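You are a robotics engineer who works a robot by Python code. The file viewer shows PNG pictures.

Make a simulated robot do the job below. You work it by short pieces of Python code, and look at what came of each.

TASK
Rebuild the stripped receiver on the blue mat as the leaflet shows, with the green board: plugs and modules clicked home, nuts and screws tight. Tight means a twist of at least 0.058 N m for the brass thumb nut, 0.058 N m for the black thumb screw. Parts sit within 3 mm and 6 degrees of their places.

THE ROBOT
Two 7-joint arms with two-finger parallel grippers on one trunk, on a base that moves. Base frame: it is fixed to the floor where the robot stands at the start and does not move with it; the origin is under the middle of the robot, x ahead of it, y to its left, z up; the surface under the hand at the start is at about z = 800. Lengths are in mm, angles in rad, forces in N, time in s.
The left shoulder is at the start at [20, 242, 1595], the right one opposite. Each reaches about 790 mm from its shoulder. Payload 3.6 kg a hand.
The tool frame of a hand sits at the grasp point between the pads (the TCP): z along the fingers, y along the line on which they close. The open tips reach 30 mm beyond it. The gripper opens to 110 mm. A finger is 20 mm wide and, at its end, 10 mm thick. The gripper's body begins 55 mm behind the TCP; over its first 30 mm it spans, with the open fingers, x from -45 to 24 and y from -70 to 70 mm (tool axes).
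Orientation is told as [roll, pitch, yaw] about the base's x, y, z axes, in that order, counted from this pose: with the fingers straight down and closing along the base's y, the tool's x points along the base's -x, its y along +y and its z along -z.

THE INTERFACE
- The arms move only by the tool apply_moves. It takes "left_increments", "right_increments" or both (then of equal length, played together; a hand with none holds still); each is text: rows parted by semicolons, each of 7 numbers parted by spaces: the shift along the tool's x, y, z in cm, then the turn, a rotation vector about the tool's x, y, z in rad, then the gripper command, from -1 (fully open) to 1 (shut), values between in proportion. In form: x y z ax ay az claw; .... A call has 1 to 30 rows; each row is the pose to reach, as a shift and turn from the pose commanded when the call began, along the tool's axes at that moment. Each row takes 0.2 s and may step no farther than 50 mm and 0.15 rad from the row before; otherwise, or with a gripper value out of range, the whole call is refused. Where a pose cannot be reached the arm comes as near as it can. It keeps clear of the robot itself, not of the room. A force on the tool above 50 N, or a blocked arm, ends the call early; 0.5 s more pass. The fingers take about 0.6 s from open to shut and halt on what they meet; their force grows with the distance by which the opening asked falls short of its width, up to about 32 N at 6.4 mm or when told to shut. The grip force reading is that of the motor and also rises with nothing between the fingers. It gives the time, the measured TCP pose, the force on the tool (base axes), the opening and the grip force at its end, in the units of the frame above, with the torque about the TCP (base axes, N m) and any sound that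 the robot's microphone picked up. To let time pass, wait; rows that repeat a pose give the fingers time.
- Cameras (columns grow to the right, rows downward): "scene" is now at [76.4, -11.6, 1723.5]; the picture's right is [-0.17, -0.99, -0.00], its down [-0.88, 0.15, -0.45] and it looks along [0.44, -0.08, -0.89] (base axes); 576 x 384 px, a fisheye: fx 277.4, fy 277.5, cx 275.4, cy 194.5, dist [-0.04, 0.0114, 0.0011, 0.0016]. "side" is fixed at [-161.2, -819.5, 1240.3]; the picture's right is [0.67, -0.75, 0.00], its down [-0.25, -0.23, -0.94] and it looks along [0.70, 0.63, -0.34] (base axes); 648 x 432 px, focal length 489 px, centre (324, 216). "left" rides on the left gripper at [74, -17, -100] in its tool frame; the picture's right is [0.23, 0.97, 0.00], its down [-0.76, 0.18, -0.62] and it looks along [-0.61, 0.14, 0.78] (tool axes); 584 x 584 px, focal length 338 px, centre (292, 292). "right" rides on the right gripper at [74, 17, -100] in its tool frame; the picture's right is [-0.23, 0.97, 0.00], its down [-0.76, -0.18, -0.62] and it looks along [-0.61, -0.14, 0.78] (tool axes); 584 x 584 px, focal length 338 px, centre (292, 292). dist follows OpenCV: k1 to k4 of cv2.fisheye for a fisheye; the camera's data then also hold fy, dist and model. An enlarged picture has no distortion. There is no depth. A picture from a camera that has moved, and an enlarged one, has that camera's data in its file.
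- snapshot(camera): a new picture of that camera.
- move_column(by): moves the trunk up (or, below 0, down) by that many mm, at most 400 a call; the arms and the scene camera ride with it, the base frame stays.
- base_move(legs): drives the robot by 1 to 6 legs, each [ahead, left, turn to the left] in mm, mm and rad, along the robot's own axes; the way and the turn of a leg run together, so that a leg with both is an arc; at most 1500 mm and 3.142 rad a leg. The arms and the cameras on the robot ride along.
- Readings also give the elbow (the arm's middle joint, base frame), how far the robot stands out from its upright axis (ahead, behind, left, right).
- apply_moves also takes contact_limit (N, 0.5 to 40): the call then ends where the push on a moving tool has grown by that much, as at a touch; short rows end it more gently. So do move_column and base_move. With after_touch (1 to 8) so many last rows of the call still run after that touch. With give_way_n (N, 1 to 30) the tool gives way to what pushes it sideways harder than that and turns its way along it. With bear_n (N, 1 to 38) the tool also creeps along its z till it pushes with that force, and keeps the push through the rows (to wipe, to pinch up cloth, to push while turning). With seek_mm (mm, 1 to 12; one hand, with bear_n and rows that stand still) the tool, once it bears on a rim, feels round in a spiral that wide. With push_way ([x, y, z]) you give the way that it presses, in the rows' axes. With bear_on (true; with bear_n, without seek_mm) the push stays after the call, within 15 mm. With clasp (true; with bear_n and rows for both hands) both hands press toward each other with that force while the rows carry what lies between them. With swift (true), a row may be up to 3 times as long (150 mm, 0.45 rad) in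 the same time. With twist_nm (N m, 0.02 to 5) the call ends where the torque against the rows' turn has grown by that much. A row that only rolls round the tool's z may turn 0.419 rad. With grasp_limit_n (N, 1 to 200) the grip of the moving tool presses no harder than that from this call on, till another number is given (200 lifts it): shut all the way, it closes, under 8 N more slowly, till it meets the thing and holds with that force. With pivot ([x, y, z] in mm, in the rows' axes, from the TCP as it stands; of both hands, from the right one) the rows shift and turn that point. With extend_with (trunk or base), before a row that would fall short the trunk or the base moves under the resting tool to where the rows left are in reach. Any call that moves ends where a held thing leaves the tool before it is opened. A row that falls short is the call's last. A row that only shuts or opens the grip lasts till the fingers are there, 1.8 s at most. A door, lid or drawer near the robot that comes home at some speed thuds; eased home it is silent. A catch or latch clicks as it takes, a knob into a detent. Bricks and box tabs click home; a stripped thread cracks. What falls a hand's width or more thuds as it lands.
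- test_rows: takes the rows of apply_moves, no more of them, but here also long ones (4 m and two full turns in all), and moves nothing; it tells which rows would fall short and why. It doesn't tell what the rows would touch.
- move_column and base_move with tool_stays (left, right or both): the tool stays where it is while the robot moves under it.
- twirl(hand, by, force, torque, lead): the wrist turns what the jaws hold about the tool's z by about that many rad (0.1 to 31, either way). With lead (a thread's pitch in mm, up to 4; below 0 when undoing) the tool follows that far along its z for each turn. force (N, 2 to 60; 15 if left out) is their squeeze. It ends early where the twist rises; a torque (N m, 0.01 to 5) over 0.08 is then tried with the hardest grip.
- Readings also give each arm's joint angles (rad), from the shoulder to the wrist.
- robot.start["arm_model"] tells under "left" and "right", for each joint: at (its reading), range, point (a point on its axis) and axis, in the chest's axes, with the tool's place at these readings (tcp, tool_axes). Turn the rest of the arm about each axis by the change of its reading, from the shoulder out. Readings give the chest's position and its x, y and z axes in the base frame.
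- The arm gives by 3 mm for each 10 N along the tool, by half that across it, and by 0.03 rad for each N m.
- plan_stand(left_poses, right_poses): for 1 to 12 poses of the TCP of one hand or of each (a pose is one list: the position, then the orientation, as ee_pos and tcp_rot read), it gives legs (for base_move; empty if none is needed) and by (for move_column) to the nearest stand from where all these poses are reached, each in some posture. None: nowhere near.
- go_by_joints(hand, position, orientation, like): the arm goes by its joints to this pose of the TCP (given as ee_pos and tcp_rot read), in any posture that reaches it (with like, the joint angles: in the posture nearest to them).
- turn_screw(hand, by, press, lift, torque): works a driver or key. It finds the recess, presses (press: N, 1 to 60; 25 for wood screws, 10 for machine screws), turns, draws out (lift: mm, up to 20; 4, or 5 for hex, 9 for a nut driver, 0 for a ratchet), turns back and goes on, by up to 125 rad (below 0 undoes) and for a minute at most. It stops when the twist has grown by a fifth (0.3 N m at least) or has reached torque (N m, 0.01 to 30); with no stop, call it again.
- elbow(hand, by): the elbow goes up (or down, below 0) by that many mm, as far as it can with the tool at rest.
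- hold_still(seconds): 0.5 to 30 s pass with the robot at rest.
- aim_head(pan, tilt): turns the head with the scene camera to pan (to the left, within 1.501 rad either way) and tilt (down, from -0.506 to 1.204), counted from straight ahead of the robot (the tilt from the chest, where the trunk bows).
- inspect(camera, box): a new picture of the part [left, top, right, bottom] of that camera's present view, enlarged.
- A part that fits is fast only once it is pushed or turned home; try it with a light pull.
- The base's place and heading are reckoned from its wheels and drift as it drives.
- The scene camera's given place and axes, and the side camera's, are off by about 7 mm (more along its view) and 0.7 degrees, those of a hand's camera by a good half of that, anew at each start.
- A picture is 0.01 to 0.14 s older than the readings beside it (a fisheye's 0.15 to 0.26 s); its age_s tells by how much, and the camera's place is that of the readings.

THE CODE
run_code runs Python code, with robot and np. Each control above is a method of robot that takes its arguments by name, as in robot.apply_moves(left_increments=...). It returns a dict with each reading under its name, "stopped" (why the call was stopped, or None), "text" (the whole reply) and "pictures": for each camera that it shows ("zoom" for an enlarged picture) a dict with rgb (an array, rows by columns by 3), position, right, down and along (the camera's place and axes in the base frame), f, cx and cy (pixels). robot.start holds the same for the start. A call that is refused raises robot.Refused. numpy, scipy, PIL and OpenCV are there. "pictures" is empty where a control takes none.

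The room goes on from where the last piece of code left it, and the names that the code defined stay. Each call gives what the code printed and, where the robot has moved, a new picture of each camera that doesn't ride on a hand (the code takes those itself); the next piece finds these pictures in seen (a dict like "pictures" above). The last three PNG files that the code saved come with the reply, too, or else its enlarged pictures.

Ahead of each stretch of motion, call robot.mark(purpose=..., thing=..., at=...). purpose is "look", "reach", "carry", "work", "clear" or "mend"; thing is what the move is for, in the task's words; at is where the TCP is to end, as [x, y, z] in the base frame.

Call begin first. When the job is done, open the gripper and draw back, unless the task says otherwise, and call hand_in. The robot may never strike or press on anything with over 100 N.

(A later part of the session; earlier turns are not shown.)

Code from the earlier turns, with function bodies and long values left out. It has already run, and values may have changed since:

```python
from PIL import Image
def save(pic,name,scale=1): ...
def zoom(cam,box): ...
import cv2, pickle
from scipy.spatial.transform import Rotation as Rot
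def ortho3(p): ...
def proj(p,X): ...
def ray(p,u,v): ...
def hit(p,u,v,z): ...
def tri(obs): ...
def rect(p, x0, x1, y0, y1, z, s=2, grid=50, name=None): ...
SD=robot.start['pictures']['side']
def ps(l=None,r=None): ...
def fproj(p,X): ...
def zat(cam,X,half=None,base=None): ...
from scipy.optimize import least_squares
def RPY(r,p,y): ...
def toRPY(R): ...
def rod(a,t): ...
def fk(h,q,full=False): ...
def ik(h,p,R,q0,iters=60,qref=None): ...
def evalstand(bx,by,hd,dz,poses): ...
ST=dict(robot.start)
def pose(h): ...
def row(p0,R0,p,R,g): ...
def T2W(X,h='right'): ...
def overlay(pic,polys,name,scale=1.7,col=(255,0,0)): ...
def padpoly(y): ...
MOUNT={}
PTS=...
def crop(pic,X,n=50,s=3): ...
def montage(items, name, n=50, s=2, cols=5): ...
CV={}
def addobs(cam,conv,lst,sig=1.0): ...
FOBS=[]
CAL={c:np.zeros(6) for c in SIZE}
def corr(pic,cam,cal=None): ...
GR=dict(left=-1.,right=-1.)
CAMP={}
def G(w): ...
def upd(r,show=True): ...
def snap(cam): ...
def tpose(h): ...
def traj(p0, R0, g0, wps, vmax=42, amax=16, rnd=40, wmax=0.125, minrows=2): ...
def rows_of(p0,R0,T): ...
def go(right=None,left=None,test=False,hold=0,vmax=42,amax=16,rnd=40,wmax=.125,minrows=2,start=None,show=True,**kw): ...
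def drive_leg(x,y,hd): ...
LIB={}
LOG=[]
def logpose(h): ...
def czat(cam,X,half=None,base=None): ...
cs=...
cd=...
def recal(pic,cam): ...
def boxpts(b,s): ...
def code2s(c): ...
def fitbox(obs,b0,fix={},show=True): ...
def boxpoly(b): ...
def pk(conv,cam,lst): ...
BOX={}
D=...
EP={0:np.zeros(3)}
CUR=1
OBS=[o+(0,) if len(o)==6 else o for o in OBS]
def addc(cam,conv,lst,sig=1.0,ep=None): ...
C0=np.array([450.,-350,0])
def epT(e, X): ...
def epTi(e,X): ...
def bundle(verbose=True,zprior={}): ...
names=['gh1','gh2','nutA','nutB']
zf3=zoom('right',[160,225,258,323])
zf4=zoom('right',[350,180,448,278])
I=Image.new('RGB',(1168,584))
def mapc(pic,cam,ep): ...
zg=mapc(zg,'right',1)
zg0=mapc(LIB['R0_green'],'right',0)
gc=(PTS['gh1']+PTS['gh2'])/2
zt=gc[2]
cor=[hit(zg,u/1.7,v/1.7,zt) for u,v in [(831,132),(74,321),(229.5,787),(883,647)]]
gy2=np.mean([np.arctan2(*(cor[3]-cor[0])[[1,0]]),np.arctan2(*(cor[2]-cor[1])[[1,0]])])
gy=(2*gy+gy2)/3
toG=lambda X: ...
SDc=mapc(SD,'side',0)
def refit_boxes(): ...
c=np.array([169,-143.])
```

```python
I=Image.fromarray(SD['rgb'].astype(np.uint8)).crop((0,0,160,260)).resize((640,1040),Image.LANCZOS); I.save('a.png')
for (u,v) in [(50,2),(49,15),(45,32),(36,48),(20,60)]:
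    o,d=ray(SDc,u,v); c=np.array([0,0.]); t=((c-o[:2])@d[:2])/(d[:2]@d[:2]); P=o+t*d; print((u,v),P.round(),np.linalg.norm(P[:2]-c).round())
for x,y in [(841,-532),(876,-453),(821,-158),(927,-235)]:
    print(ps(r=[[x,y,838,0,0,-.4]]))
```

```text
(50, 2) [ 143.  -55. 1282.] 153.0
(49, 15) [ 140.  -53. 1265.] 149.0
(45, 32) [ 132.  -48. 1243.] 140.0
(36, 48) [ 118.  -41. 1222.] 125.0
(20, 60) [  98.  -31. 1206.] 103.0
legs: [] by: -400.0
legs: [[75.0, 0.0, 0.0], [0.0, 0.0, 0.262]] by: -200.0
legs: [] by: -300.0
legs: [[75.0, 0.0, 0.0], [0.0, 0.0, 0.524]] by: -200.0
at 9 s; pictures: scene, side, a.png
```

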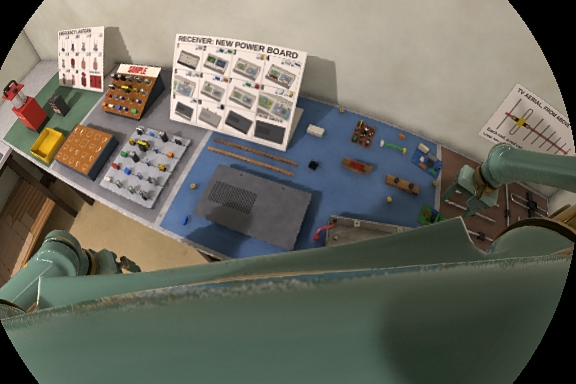

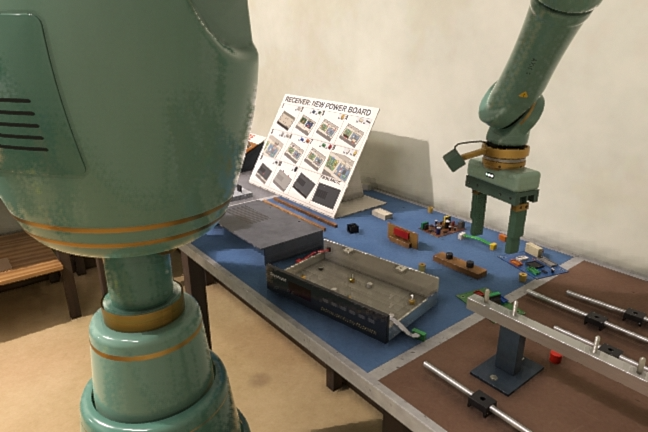

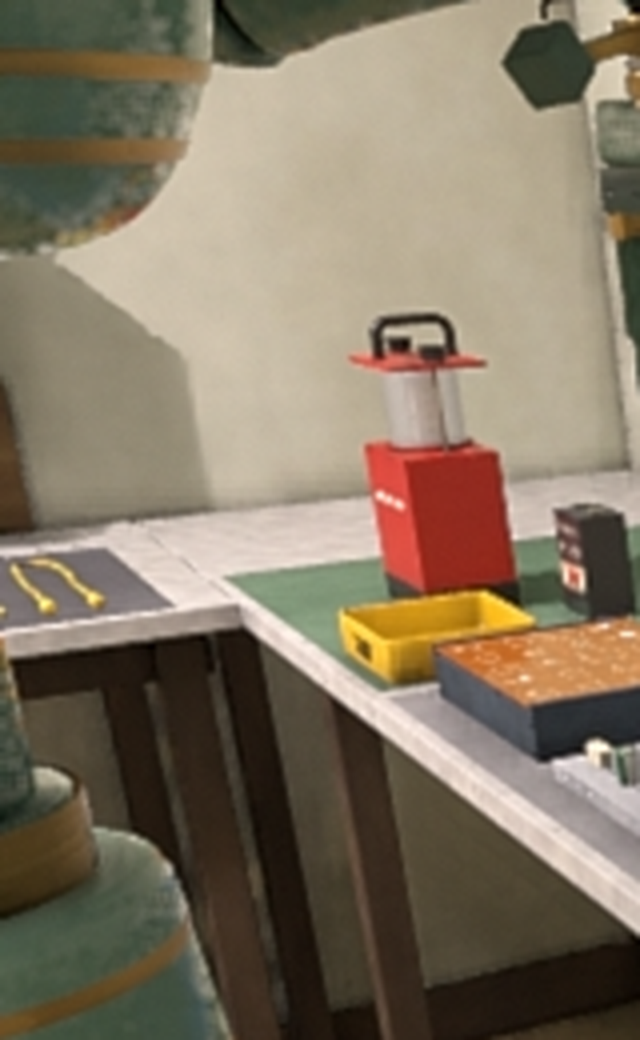

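```python
robot.mark(purpose='reach',thing='blue board',at=[842,-532,838])
r=upd(robot.move_column(by=-210,tool_stays='right'))
print(r['chest position'],r['chest axes'],r['stands out'],r['left_ee_pos'],r['right_elbow'])
logpose('right')
go(right=[([835,-529,900],RPY(0,0,-.46),G(55))],test=True)
go(right=[([835,-529,900],RPY(0,0,-.46),G(55)),([842,-532,838],None,None)],test=True)
```

```text
t 12.6 stop=None
 r p[572.0, -544.7, 948.6] r[0.0, 0.001, -0.423] F[-0.4, -0.1, 0.3] T[-0.03, 0.03, -0.03] w69.9 g0.2 q[ 0.47  2.42 -0.99  2.24  2.31 -0.84  0.87]
[232.8, -121.6, 1135.0] [[0.92, 0.338, -0.1982], [-0.3449, 0.9386, 0.0], [0.186, 0.0684, 0.9802]] [302.0, 318.0, 617.0, 572.0] [240.2, 232.7, 719.9] [368.8, -568.8, 1347.0]
9 rows: every row is in reach
10 rows: every row is in reach
at 13 s; pictures: scene, side
```

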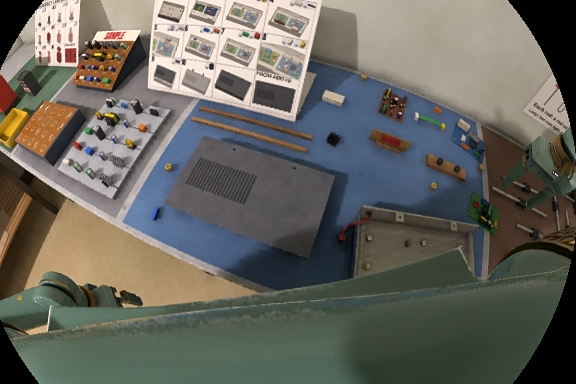

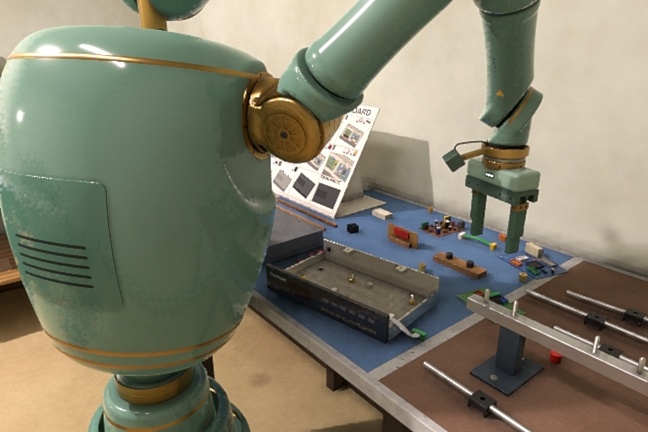

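```python
r=go(right=[([838,-530.5,895],RPY(0,0,-.46),G(52))])
print(r['chest position'],r['right_elbow'])
logpose('right')
bc=(PTS['bh1']+PTS['bh2'])/2
zb=czat('right',bc+[15,0,0],half=125); overlay(zb,boxpoly(BOX['block'])+[[PTS['bh1']],[PTS['bh2']]],'b.png')
CV['r4']=montage([(n,czat('right',PTS[n]),PTS[n]) for n in ['bh1','bh2']],'a.png',n=120,s=2,cols=2)
```

```text
t 15.0 stop=None
 r p[836.6, -530.5, 894.0] r[0.003, 0.003, -0.462] F[0.2, 0.6, -0.6] T[0.01, 0.02, -0.03] w51.8 g0.0 q[-0.78  2.14  0.27  1.12  2.63 -1.27  0.89]
right joints allow a turn about the tool's z of: [2.269, -4.014]
  r cam-pose [ 836.73 -530.94  894.21] [-0.001  0.002 -0.459] err [-1.27 -0.44 -0.79]
[232.8, -121.8, 1134.7] [576.3, -528.3, 1204.0]
at 15 s; pictures: scene, side, b.png, a.png
```

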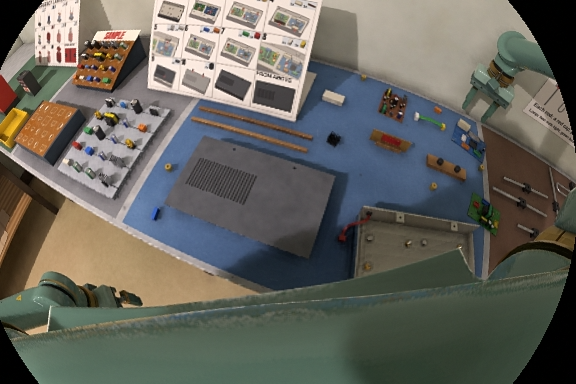

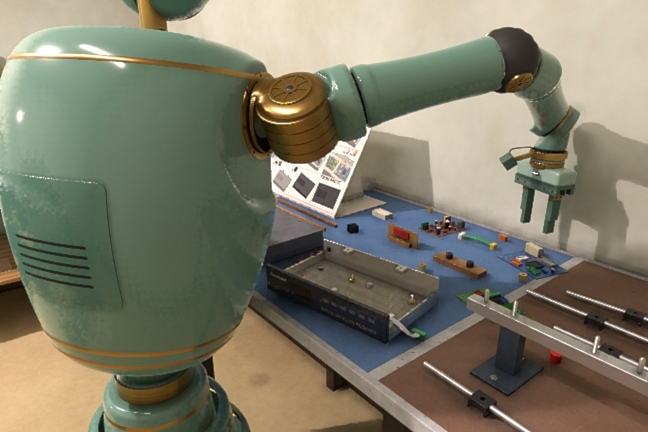

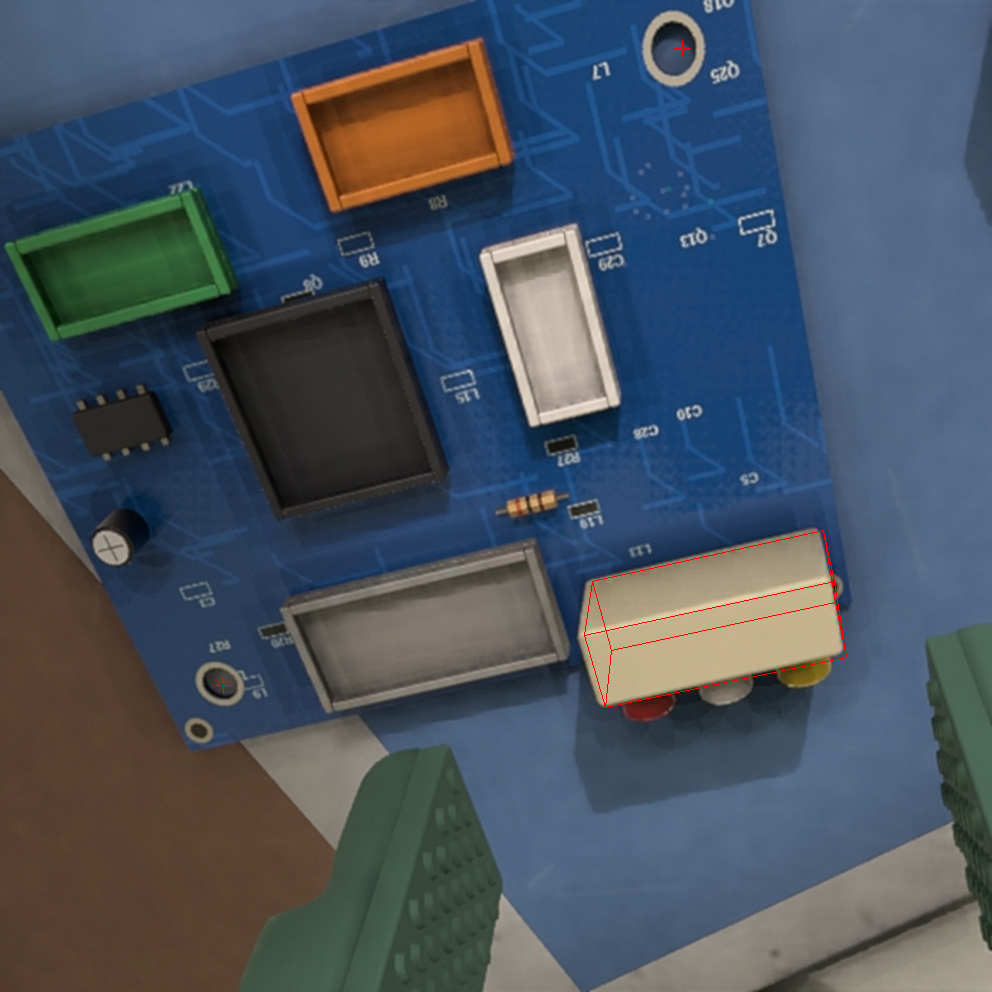

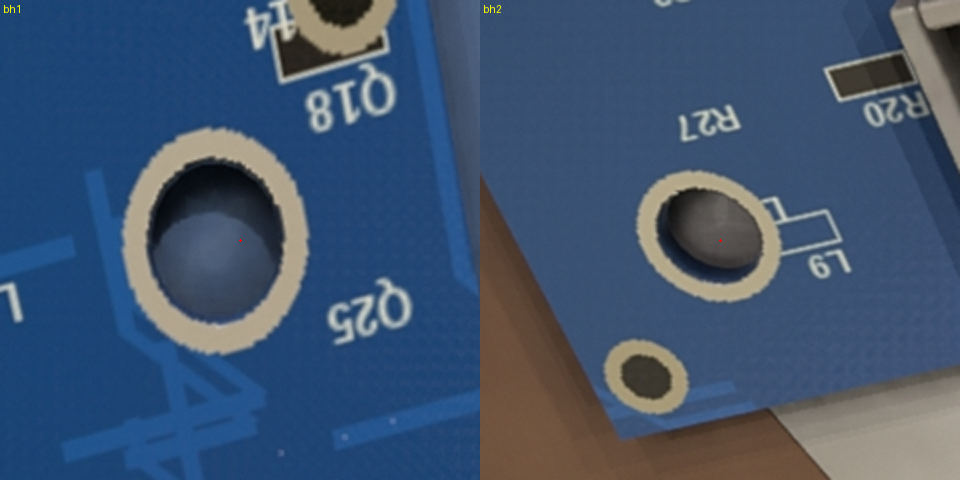

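```python
addc('right',CV['r4'],[(216,240.5),(709,236)],sig=2)
bundle(['bh1','bh2','gh1','gh2','nutB'])
zb=mapc(zb,'right',1); LIB['blue_close']=zb
bc=(PTS['bh1']+PTS['bh2'])/2; zt=bc[2]; k=1.7
SOCKB={}
def rectfit(P):
    # P: FL,FR,BR,BL
    P=np.array(P); c=P.mean(0); ey=(P[0]+P[3]-P[1]-P[2])/2; ex=(P[2]+P[3]-P[0]-P[1])/2
    Lx,Ly=np.linalg.norm(ex),np.linalg.norm(ey); yaw=(Lx**2*np.arctan2(ex[1],ex[0])+Ly**2*np.arctan2(-ey[0],ey[1]))/(Lx**2+Ly**2)
    return c,yaw,Lx,Ly
cs_=dict(orange=[(483,38),(291,96),(332,212),(513,163)],green=[(199,186),(5,243),(53,341),(235,291)],sink=[(384,279),(196,329),(279,518),(449,478)],white=[(577,224),(480,251),(531,427),(620,407)],tuner=[(535,545),(280,607),(329,712),(570,659)])
tmp={n:rectfit([hit(zb,u/k,v/k,zt+5) for u,v in c]) for n,c in cs_.items()}
for n in tmp: print(n,tmp[n])
e1=hit(zb,0,139/k,zt); e2=hit(zb,478/k,0,zt); e3=hit(zb,190/k,750/k,zt); e4=hit(zb,851/k,605/k,zt)
print(np.arctan2(*(e2-e1)[[1,0]])-np.pi/2,np.arctan2(*(e4-e3)[[1,0]])-np.pi/2,np.linalg.norm(e4-e3))
by=np.arctan2(*(e4-e3)[[1,0]])-np.pi/2
toB=lambda X: rod([0,0,1],-by)@(X-bc)
print(toB(PTS['bh1']),toB(e3),toB(e4))
for n in tmp: SOCKB[n]=toB(tmp[n][0]); print(n,SOCKB[n])
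bl=fitbox([(zb,u/k,v/k,c) for c,(u,v) in dict(FLB=(820,528),FRB=(586,581),FLT=(831,580),FRT=(579,636),BRT=(602,708),BLT=(845,654)).items()],BOX['block'],fix={5:(zt,.05),6:(zt+19.5,.3)})
print(toB(np.r_[bl[:2],zt]))
```

```text
scene [ 4.477  6.382 -3.165] [-0.23   0.337 -0.561]
side [ 8.433  0.9   -0.566] [-0.487 -0.067  0.198]
left [-1.704 -1.926 -1.226] [ 0.092 -0.342 -0.191]
right [-0.884  2.499 -0.519] [-0.097  0.308  0.08 ]
epoch 0 [-1.976  2.999  0.001]
bh1 [ 786.65 -493.65  801.13] sc0.7 si0.1 ri0.6 ri0.2 ri0.6
bh2 [ 804.25 -602.1   800.86] sc0.5 si0.5 ri0.7 ri0.7
gh1 [ 579.65 -504.59  800.95] sc0.5 si0.3 ri0.9 ri0.5 ri1.0 ri1.0
gh2 [ 594.84 -596.76  800.79] sc0.7 si0.2 ri1.7 ri1.2 ri2.2
nutB [ 710.12 -560.14  813.72] sc0.7 si0.3 ri1.6 ri0.3 ri0.9 ri1.9
fingers [-0.4 -0.6  0.   0.9  1.  -0.5  0.9  0.4 -0.3 -0.6  0.5  0.6  0.4 -0.3  0.6 -1.2]
orange (array([ 771.915, -523.668,  805.997]), np.float64(-0.4619564388137949), np.float64(12.521526792130247), np.float64(23.719003797740818))
green (array([ 759.392, -562.184,  805.997]), np.float64(-0.46077867630201), np.float64(11.739473270304911), np.float64(26.10025311598547))
sink (array([ 787.015, -554.944,  805.997]), np.float64(-0.46270851435235405), np.float64(25.419813399819105), np.float64(25.63249425525847))
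white (array([ 799.505, -525.233,  805.997]), np.float64(-0.4717981338703316), np.float64(22.014286354588922), np.float64(12.604298776849863))
tuner (array([ 817.919, -568.237,  805.997]), np.float64(-0.45602069666445394), np.float64(17.763554636080567), np.float64(39.19929383691313))
-0.4625918729299081 -0.46137502282069565 108.61824092635862
[-32.018  44.639   0.137] [ 41.43  -54.305   0.   ] [41.43  54.313  0.   ]
orange [-31.851  11.201   5.   ]
green [-25.919 -28.863   5.   ]
sink [ -4.406 -10.083   5.   ]
white [-6.45  22.082  5.   ]
tuner [29.184 -8.228  5.   ]
box [ 841.445 -532.666   -0.458   11.176   35.367  800.997  820.528] res 0.9
[34.415 34.097  0.   ]
at 15 s; pictures: none, as the robot has not moved
```

```python
def grip(g,h='right',n=4,**kw):
    r=robot.apply_moves(**{h+'_increments':'; '.join(['0 0 0 0 0 0 %.4f'%g]*n)},**kw); GR[h]=g; return upd(r)
r=go(right=[([841.5,-532.6,839],RPY(0,0,-.461),G(46))],vmax=25,amax=10)
logpose('right')
r=grip(1.,n=1)
def inhand(pic,u,v,zt,h='right'):
    # point on the tool plane z=zt seen at (u,v), in tool axes
    p,R=tpose(h); o,d=ray(pic,u,v); o=R.T@(o-p); d=R.T@d; return o+d*(zt-o[2])/d[2]
save(snap('right'),'a.png',1.6)
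```

```text
t 16.6 stop=None
 r p[841.1, -531.9, 837.5] r[0.003, 0.004, -0.46] F[0.0, 1.6, -0.7] T[0.0, -0.01, 0.0] w45.8 g0.1 q[-1.    2.16  0.35  1.02  2.65 -1.16  0.8 ]
right joints allow a turn about the tool's z of: [2.269, -3.84]
  r cam-pose [ 842.49 -532.37  837.72] [ 0.003  0.    -0.46 ] err [ 0.99  0.23 -1.28]
t 17.5 stop=None
 r p[840.8, -532.3, 837.5] r[0.003, 0.004, -0.46] F[-0.6, 0.7, 1.3] T[-0.06, -0.01, 0.01] w35.1 g31.7 q[-1.    2.16  0.35  1.03  2.65 -1.16  0.8 ]
right joints allow a turn about the tool's z of: [2.269, -3.84]
at 18 s; pictures: scene, side, a.png
```

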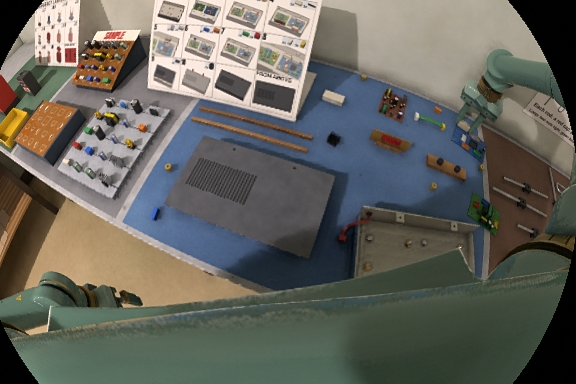

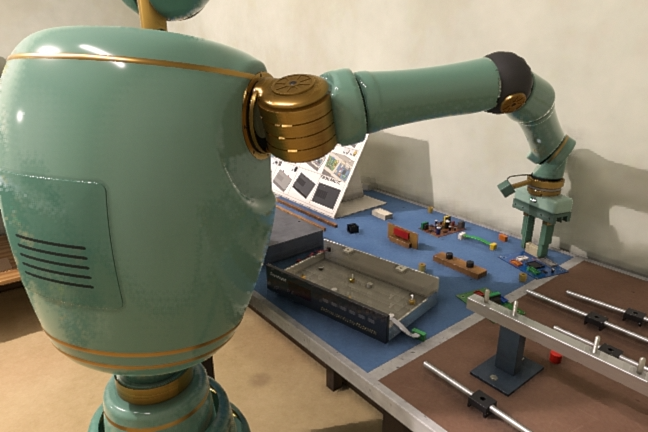

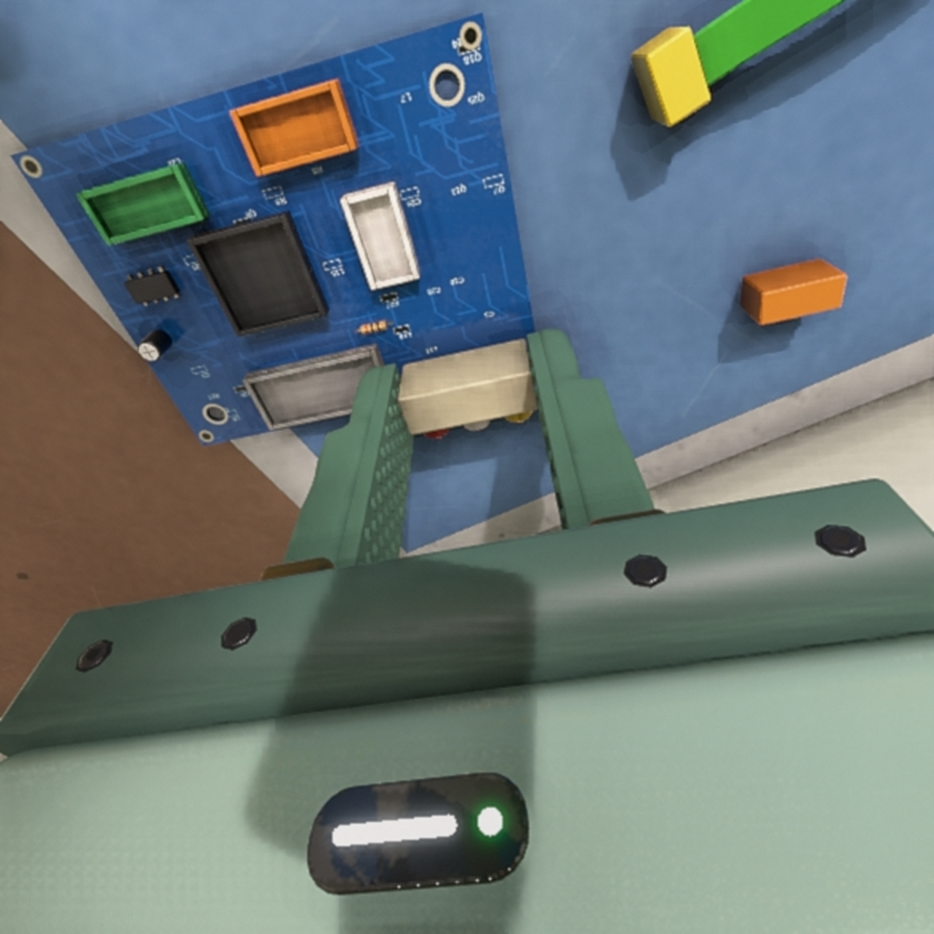

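```python
def blob(pic,uv,maskf,minarea=30,dbg=None):
    im=np.asarray(pic['rgb']).astype(np.float32); im=cv2.GaussianBlur(im,(0,0),1.0)
    m=maskf(im).astype(np.uint8)
    cs,_=cv2.findContours(m,cv2.RETR_EXTERNAL,cv2.CHAIN_APPROX_NONE)
    best=None
    for c in cs:
        if cv2.contourArea(c)<minarea or len(c)<12: continue
        e=cv2.fitEllipse(c); d=np.hypot(e[0][0]+.5-uv[0],e[0][1]+.5-uv[1])
        if best is None or d<best[0]: best=(d,e,c)
    e=best[1]; return np.array(e[0])+.5,np.array(e[1]),cv2.contourArea(best[2])/(np.pi/4*e[1][0]*e[1][1])
ringmask=lambda im:(im[...,0]>95)&(im[...,0]>im[...,2])&(im[...,0]>0.85*im[...,1])
def rings(Xs,h='right'):
    out=[]
    for X in Xs:
        z=czat(h,X); uv,ax,q=blob(z,proj(z,X),ringmask); out.append((z,uv)); print('  ring',(uv-proj(z,X)).round(1),ax.round(1),round(q,3))
    return out
Bpts=np.array([[-32.02,44.64,0],[32.02,-44.64,0],[-38.9,51.8,0],[-38.9,-51.8,0],[38.9,-51.8,0]])
Bw=Bpts@rod([0,0,1],by).T+bc
ob=rings(Bw)
p,R=tpose('right'); logpose('right')
Bw2=np.array([hit(z,*uv,bc[2]) for z,uv in ob]); print(Bw2-Bw)
Btool=(Bw2-p)@R; print(Btool)
for n in ['orange','yellow']: LIB['r5_'+n]=czat('right',np.r_[BOX[n][:2],805])
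robot.mark(purpose='carry',thing='blue board',at=[494,-374.5,851])
r=go(right=[([838,-531,885],None,None),([650,-445,915],RPY(0,0,-.2),None)],vmax=38,amax=10)
print(r['right_elbow'])
```

```text
ring [12.7 25.7] [126.2 155. ] 0.999
  ring [16.5  1.6] [68.2 97.1] 0.999
  ring [-0.  43.4] [ 79.9 125.2] 0.952
  ring [40.6 23. ] [58.7 94.7] 0.999
  ring [18.7 -0.7] [37.6 55.6] 0.998
[[ 1.345 -0.219  0.   ]
 [ 0.946  0.895  0.   ]
 [ 1.408 -1.153  0.   ]
 [ 2.108  0.627  0.   ]
 [ 0.96   1.259  0.   ]]
[[ 65.832  10.691  36.881]
 [  2.815 -77.89   36.583]
 [ 72.227  17.055  36.903]
 [ 72.589 -84.638  36.575]
 [ -3.902 -84.731  36.559]]
t 20.1 stop=None
 r p[649.0, -443.6, 915.0] r[-0.001, 0.002, -0.207] F[-0.4, 0.2, 0.3] T[0.03, -0.02, -0.01] w35.1 g32.0 q[ 0.11  2.13 -0.39  2.17  2.12 -1.03  1.25]
right joints allow a turn about the tool's z of: [2.269, -4.538]
  r cam-pose [ 650.76 -444.14  915.99] [-0.002 -0.002 -0.204] err [0.76 0.86 0.99]
[463.9, -582.2, 1282.4]
at 20 s; pictures: scene, side, 262_zoom.png, 263_zoom.png, 264_zoom.png
```

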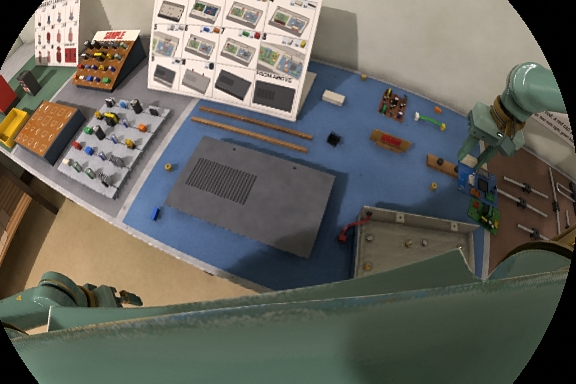

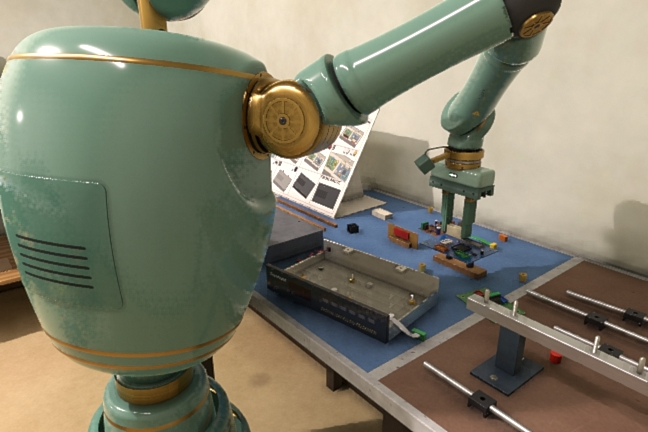

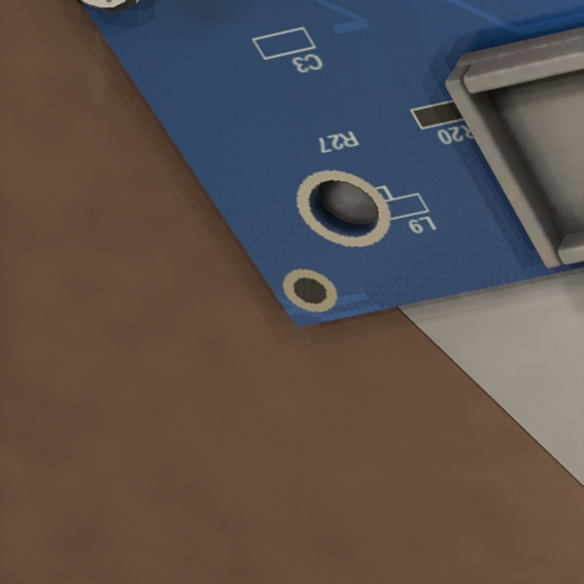

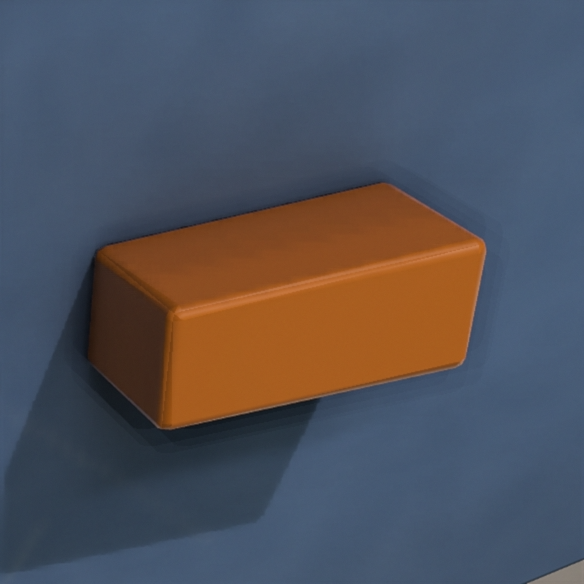

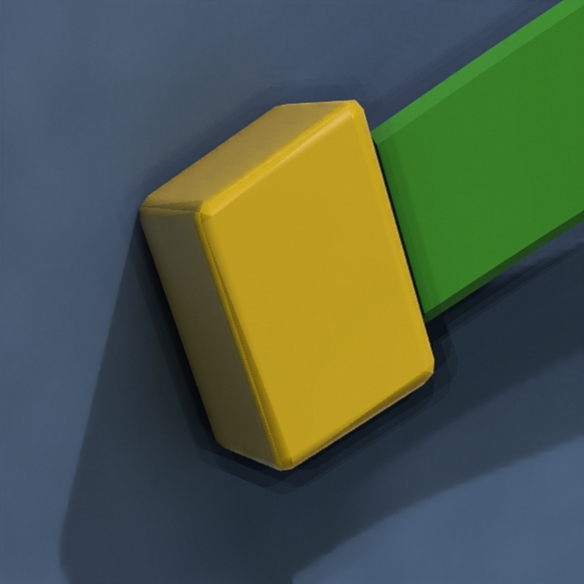

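```python
r=upd(robot.move_column(by=210,tool_stays='right'))
print(r['chest position'],r['right_elbow'])
logpose('right'); p,R=tpose('right')
ob=rings(Btool@R.T+p)
print(np.array([inhand(z,*uv,b[2]) for (z,uv),b in zip(ob,Btool)])-Btool)
save(CAMP['right'],'a.png',1.6)
go(right=[([494,-374.5,905],RPY(0,0,0.008),None)],test=True)
```

```text
t 23.1 stop=None
 r p[648.5, -444.5, 913.8] r[-0.001, 0.002, -0.205] F[0.4, -0.1, -1.0] T[0.0, -0.02, -0.01] w35.1 g31.9 q[-1.09  2.07  0.26  1.8   1.78 -0.71  1.32]
right hand out of reach, approached as far as the arm can: row 1
[187.2, -138.8, 1305.0] [524.3, -558.7, 1343.6]
  ring [-0.4 -0.7] [127.3 156.2] 1.0
  ring [-0.5 -0.1] [68.5 97.4] 0.999
  ring [-1.2 -0.6] [ 82.4 125.4] 0.957
  ring [-1.3 -0.3] [58.8 94.8] 0.999
  ring [-0.5  0. ] [37.4 55.2] 0.998
[[ 0.038 -0.014  0.   ]
 [ 0.018 -0.038  0.   ]
 [ 0.037 -0.056  0.   ]
 [ 0.032 -0.063  0.   ]
 [ 0.007 -0.04  -0.   ]]
7 rows: every row is in reach
at 23 s; pictures: scene, side, a.png
```

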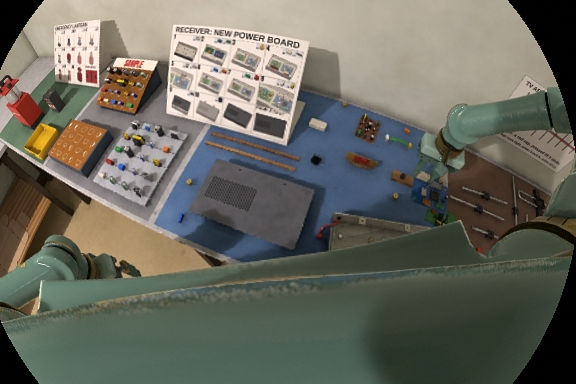

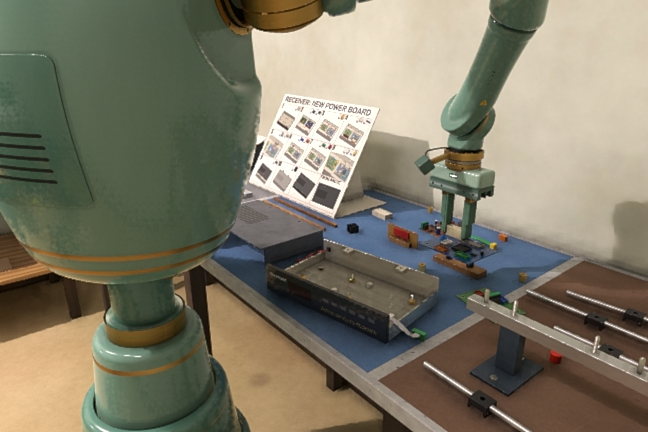

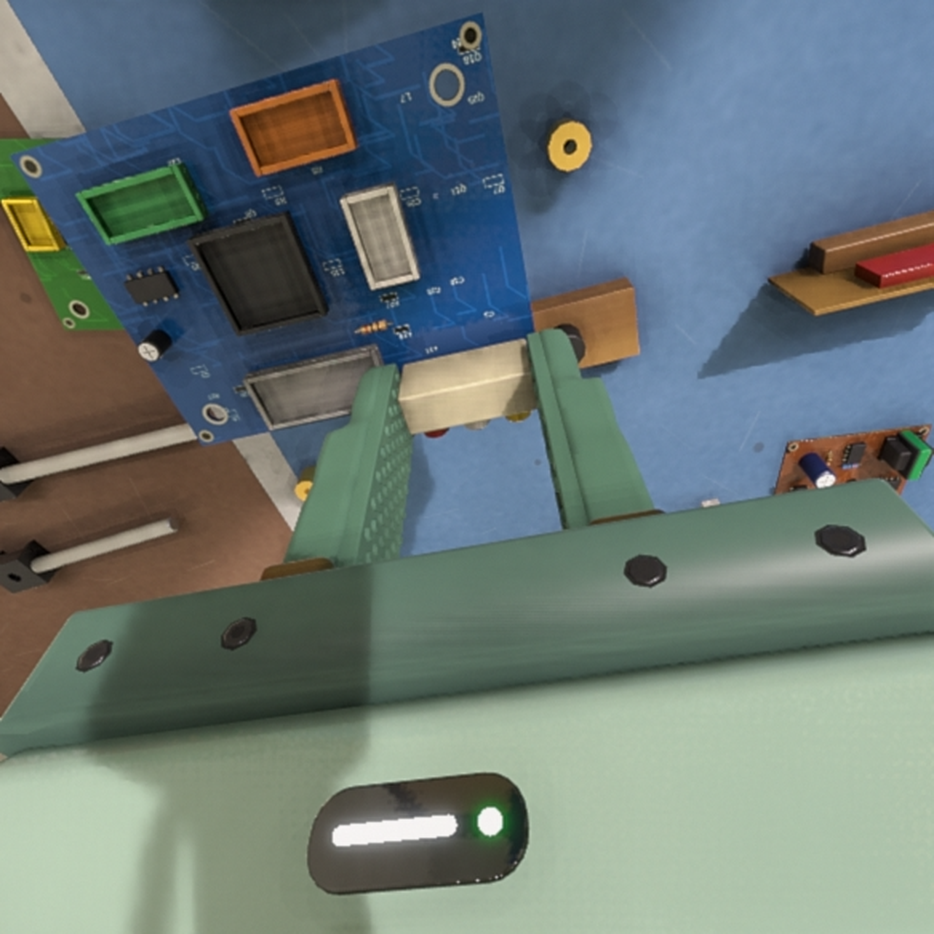

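```python
def czat(cam,X,half=None,base=None):
    if base is None: base=CAMP.get(cam) or snap(cam)
    ep=0 if cam=='side' else CUR
    z=zat(cam,X,half,mapc(base,cam,ep)); return mapc(z,cam,ep)
PTS.update(S1=np.array([432.4,-250.5,822]),S2=np.array([484.6,-328,822]),S3=np.array([427.6,-364.2,822]),S4=np.array([492,-453.3,822]))
items=[]
for n in ['S1','S2','S3','S4']: items.append((n,czat('side',PTS[n],base=SD),PTS[n]))
for n,l in [('S1','R0_chB'),('S2','R0_chB'),('S3','R0_chA'),('S4','R0_chA')]: items.append((n,mapc(LIB[l],'right',0),PTS[n]))
for n,l in [('S1','sc_chFL'),('S2','sc_chM'),('S3','sc_chM'),('S4','sc_chBR')]: items.append((n,mapc(LIB[l],'scene',0),PTS[n]))
CV['st']=montage(items,'a.png',n=44,s=3,cols=4)
CV['r6']=montage([(n,czat('right',PTS[n]),PTS[n]) for n in ['nutA','gh2']],'b.png',n=140,s=2,cols=2)
```

```text
at 23 s; pictures: a.png, b.png
```

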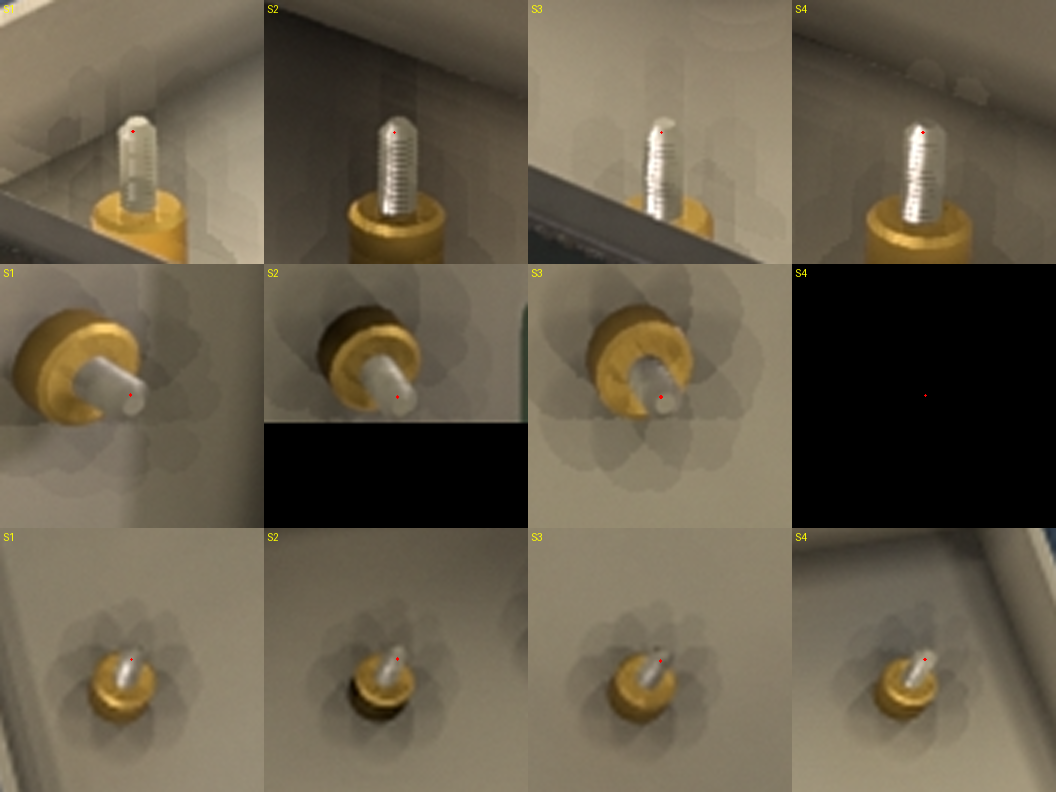

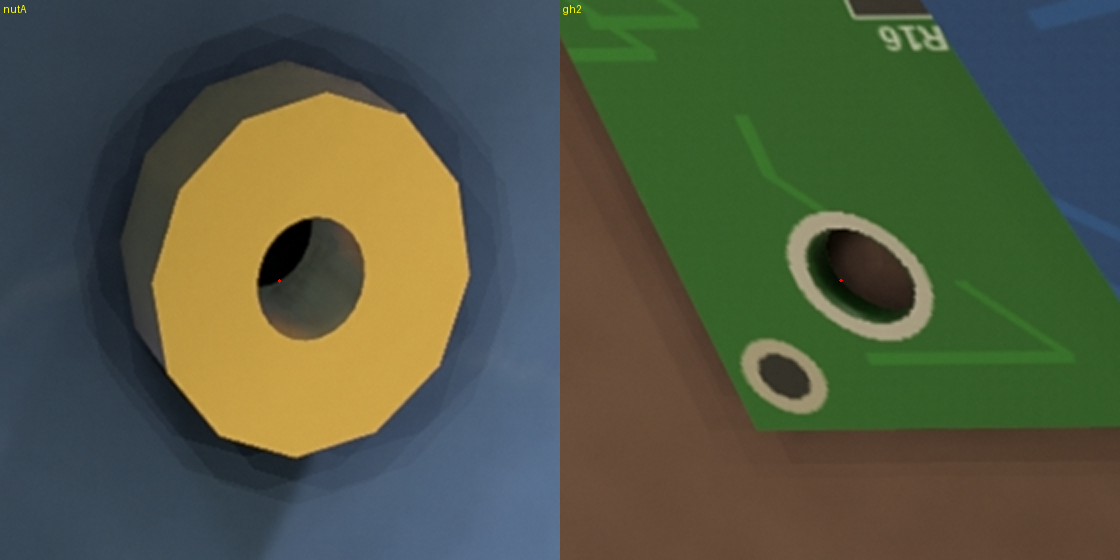

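```python
addc('side',CV['st'],[(138,120),(398.5,120),(664,122),(926,123)])
addc('right',CV['st'],[(134,401),(403,404),(665,404)],ep=0)
addc('scene',CV['st'],[(132,652),(399,650),(660,653),(926,654)],sig=1.5,ep=0)
addc('right',CV['r6'],[(311,278),(860,276)],sig=1.5)
from scipy.sparse import lil_matrix
VIEW={}
def vkey(o): return (o[1],)+tuple(np.round(o[2]['position'],0))
def bundle(verbose=True,sv=0.8,sr_=0.0012):
    names=sorted({o[0] for o in OBS}); cams=list(CAL); eps=sorted({o[6] for o in OBS}-{1})
    views=sorted({vkey(o) for o in OBS if o[1]!='side'})
    for e in eps: EP.setdefault(e,np.zeros(3))
    X0=np.r_[np.concatenate([CAL[c] for c in cams]),np.concatenate([EP[e] for e in eps]),np.concatenate([VIEW.get(v,np.zeros(6)) for v in views]),np.concatenate([PTS[n] for n in names]).astype(float)]
    o1=24+3*len(eps); o0=o1+6*len(views); Ms=np.array([ortho3(o[2]) for o in OBS]); Cs=np.array([o[2]['position'] for o in OBS],float)
    ni=np.array([names.index(o[0]) for o in OBS]); ci=np.array([cams.index(o[1]) for o in OBS]); ei=np.array([eps.index(o[6]) if o[6]!=1 else len(eps) for o in OBS]); vi=np.array([views.index(vkey(o)) if o[1]!='side' else len(views) for o in OBS])
    F=np.array([[o[2]['f'],o[2]['cx'],o[2]['cy'],o[3],o[4],o[5]] for o in OBS]); P0=np.array([PTS[n] for n in names],float)
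    def res(x):
        cal=x[:24].reshape(4,6); RM=Rot.from_rotvec(cal[:,3:]).as_matrix(); E=np.vstack([x[24:o1].reshape(-1,3),np.zeros(3)])[ei]; P=x[o0:].reshape(-1,3); VV=np.vstack([x[o1:o0].reshape(-1,6),np.zeros(6)])[vi]
        d=P[ni]-C0; c,s=np.cos(E[:,2]),np.sin(E[:,2]); W=np.stack([c*d[:,0]-s*d[:,1]+E[:,0],s*d[:,0]+c*d[:,1]+E[:,1],d[:,2]],1)+C0
        W=W-Cs-VV[:,:3]; W=W-np.cross(VV[:,3:],W)
        cc=np.einsum('ni,nij->nj',np.einsum('ni,nij->nj',W,Ms)-cal[ci,:3],RM[ci])
        r=list(((F[:,1:3]+F[:,:1]*cc[:,:2]/cc[:,2:]-F[:,3:5])/F[:,5:]).ravel())
        for h,X,f,cx,cy,u,v,sg in FOBS:
            i=cams.index(h); q=((X-MOUNT[h][0])@MOUNT[h][1]-cal[i,:3])@RM[i]; r+=[(cx+f*q[0]/q[2]-u)/sg,(cy+f*q[1]/q[2]-v)/sg]
        for i,cm in enumerate(cams):
            sp,sr=(2.5,.004) if cm in('left','right') else (6,.008); r+=list(cal[i,:3]/sp)+list(cal[i,3:]/sr)
        r+=list((x[24:o1].reshape(-1,3)/[20,20,.03]).ravel())+list(((P-P0)/100).ravel())+list((x[o1:o0].reshape(-1,6)/([sv]*3+[sr_]*3)).ravel())
        return np.array(r)
    s=least_squares(res,X0,x_scale='jac',loss='soft_l1',f_scale=2); x=s.x
    for i,c in enumerate(cams): CAL[c]=x[6*i:6*i+6]; print(c,CAL[c][:3],np.degrees(CAL[c][3:]))
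    for i,e in enumerate(eps): EP[e]=x[24+3*i:27+3*i]; print('epoch',e,EP[e])
    for i,v in enumerate(views):
        VIEW[v]=x[o1+6*i:o1+6*i+6]
        if verbose is True: print(v[0],np.array(v[1:]),VIEW[v][:3].round(2),(VIEW[v][3:]*1000).round(1))
    for i,n in enumerate(names):
        PTS[n]=x[o0+3*i:o0+3+3*i]
        if verbose is True or (verbose and n in verbose): print(n,PTS[n].round(2),' '.join('%s%.1f'%(o[1][0:2],np.hypot(*s.fun[2*j:2*j+2])) for j,o in enumerate(OBS) if o[0]==n))
    print('fingers',s.fun[2*len(OBS):2*len(OBS)+2*len(FOBS)].round(1))
bundle()
dist=lambda a,b: np.linalg.norm(PTS[a]-PTS[b]).round(2)
print(dist('S3','S4'),dist('bh1','bh2'),dist('P3','P4'),dist('S1','S2'),dist('gh1','gh2'),dist('P1','P2'),dist('tabL','tabR'),dist('cvL','cvR'))
for h in ['left','right']:
    L=[l for l in LOG if l[0]==h]
    print(h,np.array([l[2].T@(l[3]-l[1]) for l in L]).round(1).tolist(),Rot.from_matrix([MOUNT[h][1]@(l[2].T@l[4]).T for l in L]).as_rotvec().mean(0)*1000)
```

```text
scene [ 2.982  6.029 -3.303] [-0.224  0.369 -0.426]
side [ 6.667  1.275 -0.527] [-0.452  0.024  0.258]
left [-0.972 -1.367 -0.885] [ 0.042 -0.347 -0.075]
right [-0.675  2.762 -1.049] [0.007 0.262 0.172]
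epoch 0 [-2.018  2.593  0.001]
left [ 272.  -55. 1256.] [-0.14 -0.13 -0.01] [-0.4 -0.  -0.2]
right [ 206. -450. 1298.] [-0.5   0.06  0.38] [-0.1  0.2 -0.1]
right [ 276. -432. 1235.] [ 0.74  0.19 -0.61] [ 0.6 -0.3 -0.1]
right [ 514. -501. 1050.] [-0.37  0.22  0.36] [ 0.4  0.2 -0.7]
right [ 514. -500. 1299.] [ 0.27  0.1  -0.01] [ 0.1 -0.1  0.3]
right [ 581. -412. 1015.] [-0.17 -0.64 -0.26] [-0.3  0.1  0.3]
right [ 778. -483.  994.] [0.26 0.28 0.14] [ 0.1 -0.1  0. ]
scene [  76.  -12. 1724.] [-0.05 -0.04 -0.06] [-0.3  0.1  0.3]
scene [  76.  -11. 1723.] [-0.06  0.01  0.07] [ 0.1  0.  -0.2]
P1 [ 484.73 -249.08  812.79] sc0.4 si0.3 ri0.1 le0.2
P2 [ 433.65 -327.22  812.71] sc0.6 si0.1 ri0.3 le0.1 ri0.4
P3 [ 491.7  -362.59  812.42] sc0.5 si0.1 ri0.0 le0.2 ri0.1
P4 [ 428.45 -452.52  812.84] sc0.4 si0.1 ri0.4 ri0.2
S1 [ 433.19 -249.43  822.99] si0.2 ri0.3 sc0.4
S2 [ 485.35 -326.79  823.06] si0.2 ri0.4 sc0.4
S3 [ 428.39 -362.84  822.62] si0.2 ri0.2 sc0.3
S4 [ 492.45 -452.26  822.62] si0.0 sc0.0
bh1 [ 786.75 -492.96  800.84] sc0.5 si0.2 ri0.1 ri0.2 ri0.1
bh2 [ 804.16 -601.62  800.68] sc0.6 si0.2 ri0.2 ri0.1
cvL [602.34  22.12 840.3 ] si0.1 sc0.1
cvR [582.65 -95.37 839.99] si0.1 le0.3 sc0.4
gh1 [ 579.34 -503.75  800.82] sc0.7 si0.2 ri0.2 ri0.3 ri0.1 ri0.2
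gh2 [ 594.34 -596.03  800.72] sc0.7 si0.4 ri0.3 ri0.4 ri0.3 ri0.1
nutA [ 621.89 -394.24  813.46] sc0.3 si0.5 ri0.2 le0.3 ri0.3 ri0.1 ri0.3 ri0.2
nutB [ 709.92 -559.58  813.5 ] sc0.6 si0.0 ri0.3 ri0.3 ri0.2 ri0.3
nutC [ 926.71 -235.16  814.4 ] sc0.3 si0.2
nutD [556.09 155.05 817.44] le0.0 sc0.0
tabL [ 516.2  -291.8   850.72] sc0.3 si0.4 le0.1
tabR [ 517.12 -411.22  850.6 ] sc1.0 si0.4 ri0.5 ri0.1
fingers [-0.2 -0.2  0.2  1.1  0.2 -0.4  0.2  0.4 -0.2 -0.2  0.6  0.9 -0.5 -0.1 -0.1 -1.1]
110.0 110.05 109.95 93.31 93.49 93.36 119.43 119.13
left [[74.1, -17.3, -100.8], [74.4, -18.7, -101.1], [74.9, -16.6, -100.4], [73.4, -16.5, -99.7]] [-0.104  1.269  0.411]
right [[73.9, 18.5, -101.4], [73.3, 18.8, -99.2], [72.9, 18.1, -98.8], [71.3, 16.6, -101.0], [71.3, 16.7, -100.9], [73.9, 16.8, -100.0], [72.9, 17.2, -100.0], [72.9, 17.2, -100.1], [73.2, 17.8, -101.5]] [-0.5    3.144  1.232]
at 23 s; pictures: none, as the robot has not moved
```

```python
for h in ['left','right']:
    L=[l for l in LOG if l[0]==h]
    MOUNT[h]=(np.array([74.,17.3*(1 if h=='right' else -1),-100.]),Rot.from_matrix([l[2].T@l[4] for l in L]).mean().as_matrix())
bundle(False)
def pnp(obs,pts,x0,priors=None):
    # obs: (pic,uv); pts in part frame; returns position, rotation (world)
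    def res(x):
        R=Rot.from_rotvec(x[3:6]).as_matrix(); P=pts(x[6:]) if callable(pts) else pts
        r=np.concatenate([proj(z,R@q+x[:3])-uv for (z,uv),q in zip(obs,P)])
        return np.r_[r,priors(x)] if priors else r
    s=least_squares(res,x0); print('  pnp res',s.fun.round(1)); return s.x
ob=[(mapc(z,'right',1),uv) for z,uv in ob]
p,R=tpose('right')
def bp(e):
    a=e[2]; hx,hy=55*np.sin(a),55*np.cos(a)
    return np.array([[-hx,hy,0],[hx,-hy,0],[-e[0],e[1],0],[-e[0],-e[1],0],[e[0],-e[1],0]])
use=[0,1,3,4]
x=pnp([ob[i] for i in use],lambda e:bp(e)[use],np.r_[p+R@[34,-34,37],0,0,-.2,38.9,51.8,.622],lambda x:np.r_[(x[6]-38.95)/.2,(x[7]-51.85)/.2,(x[8]-.622)/.003])
Rb=Rot.from_rotvec(x[3:6]).as_matrix(); print(x,R.T@(x[:3]-p),toRPY(R),Rot.from_matrix(Rb).as_euler('xyz'))
H=(bp(x[6:])[:2]@Rb.T+x[:3]-p)@R; print(H)
```

```text
scene [ 3.061  6.213 -3.3  ] [-0.23   0.377 -0.401]
side [ 6.212  1.603 -0.811] [-0.453  0.048  0.27 ]
left [-0.993 -1.585 -0.897] [ 0.051 -0.361 -0.054]
right [-1.063  2.347 -1.058] [0.006 0.249 0.198]
epoch 0 [-1.97   2.452  0.001]
fingers [-0.2 -0.3  0.1  1.   0.3 -0.3  0.2  0.4 -0.3 -0.2  0.5  0.8 -0.4  0.  -0.1 -1.1]
  pnp res [-0.1  0.1  0.5 -0.  -0.1 -0.2 -0.2  0.2 -1.1 -0.5 -0.9]
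[ 609.021 -470.501  877.155   -0.007   -0.001   -0.208   38.726   51.752    0.619] [ 34.202 -33.972  38.245] [-0.001  0.001 -0.207] [-0.007 -0.002 -0.208]
[[ 66.048  10.868  38.629]
 [  2.355 -78.813  37.861]]
at 23 s; pictures: none, as the robot has not moved
```

```python
def place2(Ht,A,B,ztop,roll=0,pitch=0):
    # tool pose that puts the tool points Ht[0],Ht[1] over A,B with their mean height at ztop
    R0=RPY(roll,pitch,0); d=R0@(Ht[1]-Ht[0]); D=np.asarray(B)-A; yaw=np.arctan2(D[1],D[0])-np.arctan2(d[1],d[0])
    R=RPY(roll,pitch,yaw); c=(np.asarray(A)+B)/2; c[2]=ztop
    return c-R@Ht.mean(0),R
pt,Rt=place2(H,PTS['S3'],PTS['S4'],828.5,roll=0.004); print(pt,toRPY(Rt))
r=go(right=[([pt[0],pt[1],915],Rt,None),(pt,None,None)],vmax=34,amax=9,rnd=22)
logpose('right'); p,R=tpose('right'); Hw=H@R.T+p; print(Hw,PTS['S3'],PTS['S4'])
save(CAMP['right'],'a.png',1.6)
items=[('S3',czat('right',Hw[0]),PTS['S3']),('S4',czat('right',Hw[1]),PTS['S4']),('S4',czat('side',Hw[1],base=SD),PTS['S4'])]+[(n,czat('right',PTS[n]),PTS[n]) for n in ['P2','S2','S1','P1','tabL']]
CV['r7']=montage(items,'b.png',n=130,s=1,cols=4)
```

```text
[ 494.049 -373.653  866.881] [0.004 0.    0.004]
t 25.3 stop=None
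 r p[496.0, -372.8, 906.8] r[0.005, 0.011, 0.002] F[-0.2, 0.2, -0.6] T[0.03, -0.01, 0.0] w35.1 g32.0 q[-1.17  2.42  0.03  2.31  0.68 -0.61  2.5 ]
right hand out of reach, approached as far as the arm can: row 8 (row 8: joint 1 at its end (1 is at the shoulder); short by 20.0 mm and 0.0 rad) | right joints allow a turn about the tool's z of: [0.524, -5.76]
  r cam-pose [ 496.78 -373.85  906.45] [0.004 0.009 0.001] err [ 2.73 -0.2  39.57]
[[ 430.353 -362.938  868.48 ]
 [ 494.172 -452.531  868.334]] [ 427.961 -362.875  822.394] [ 491.984 -452.321  822.396]
at 25 s; pictures: scene, side, a.png, b.png
```

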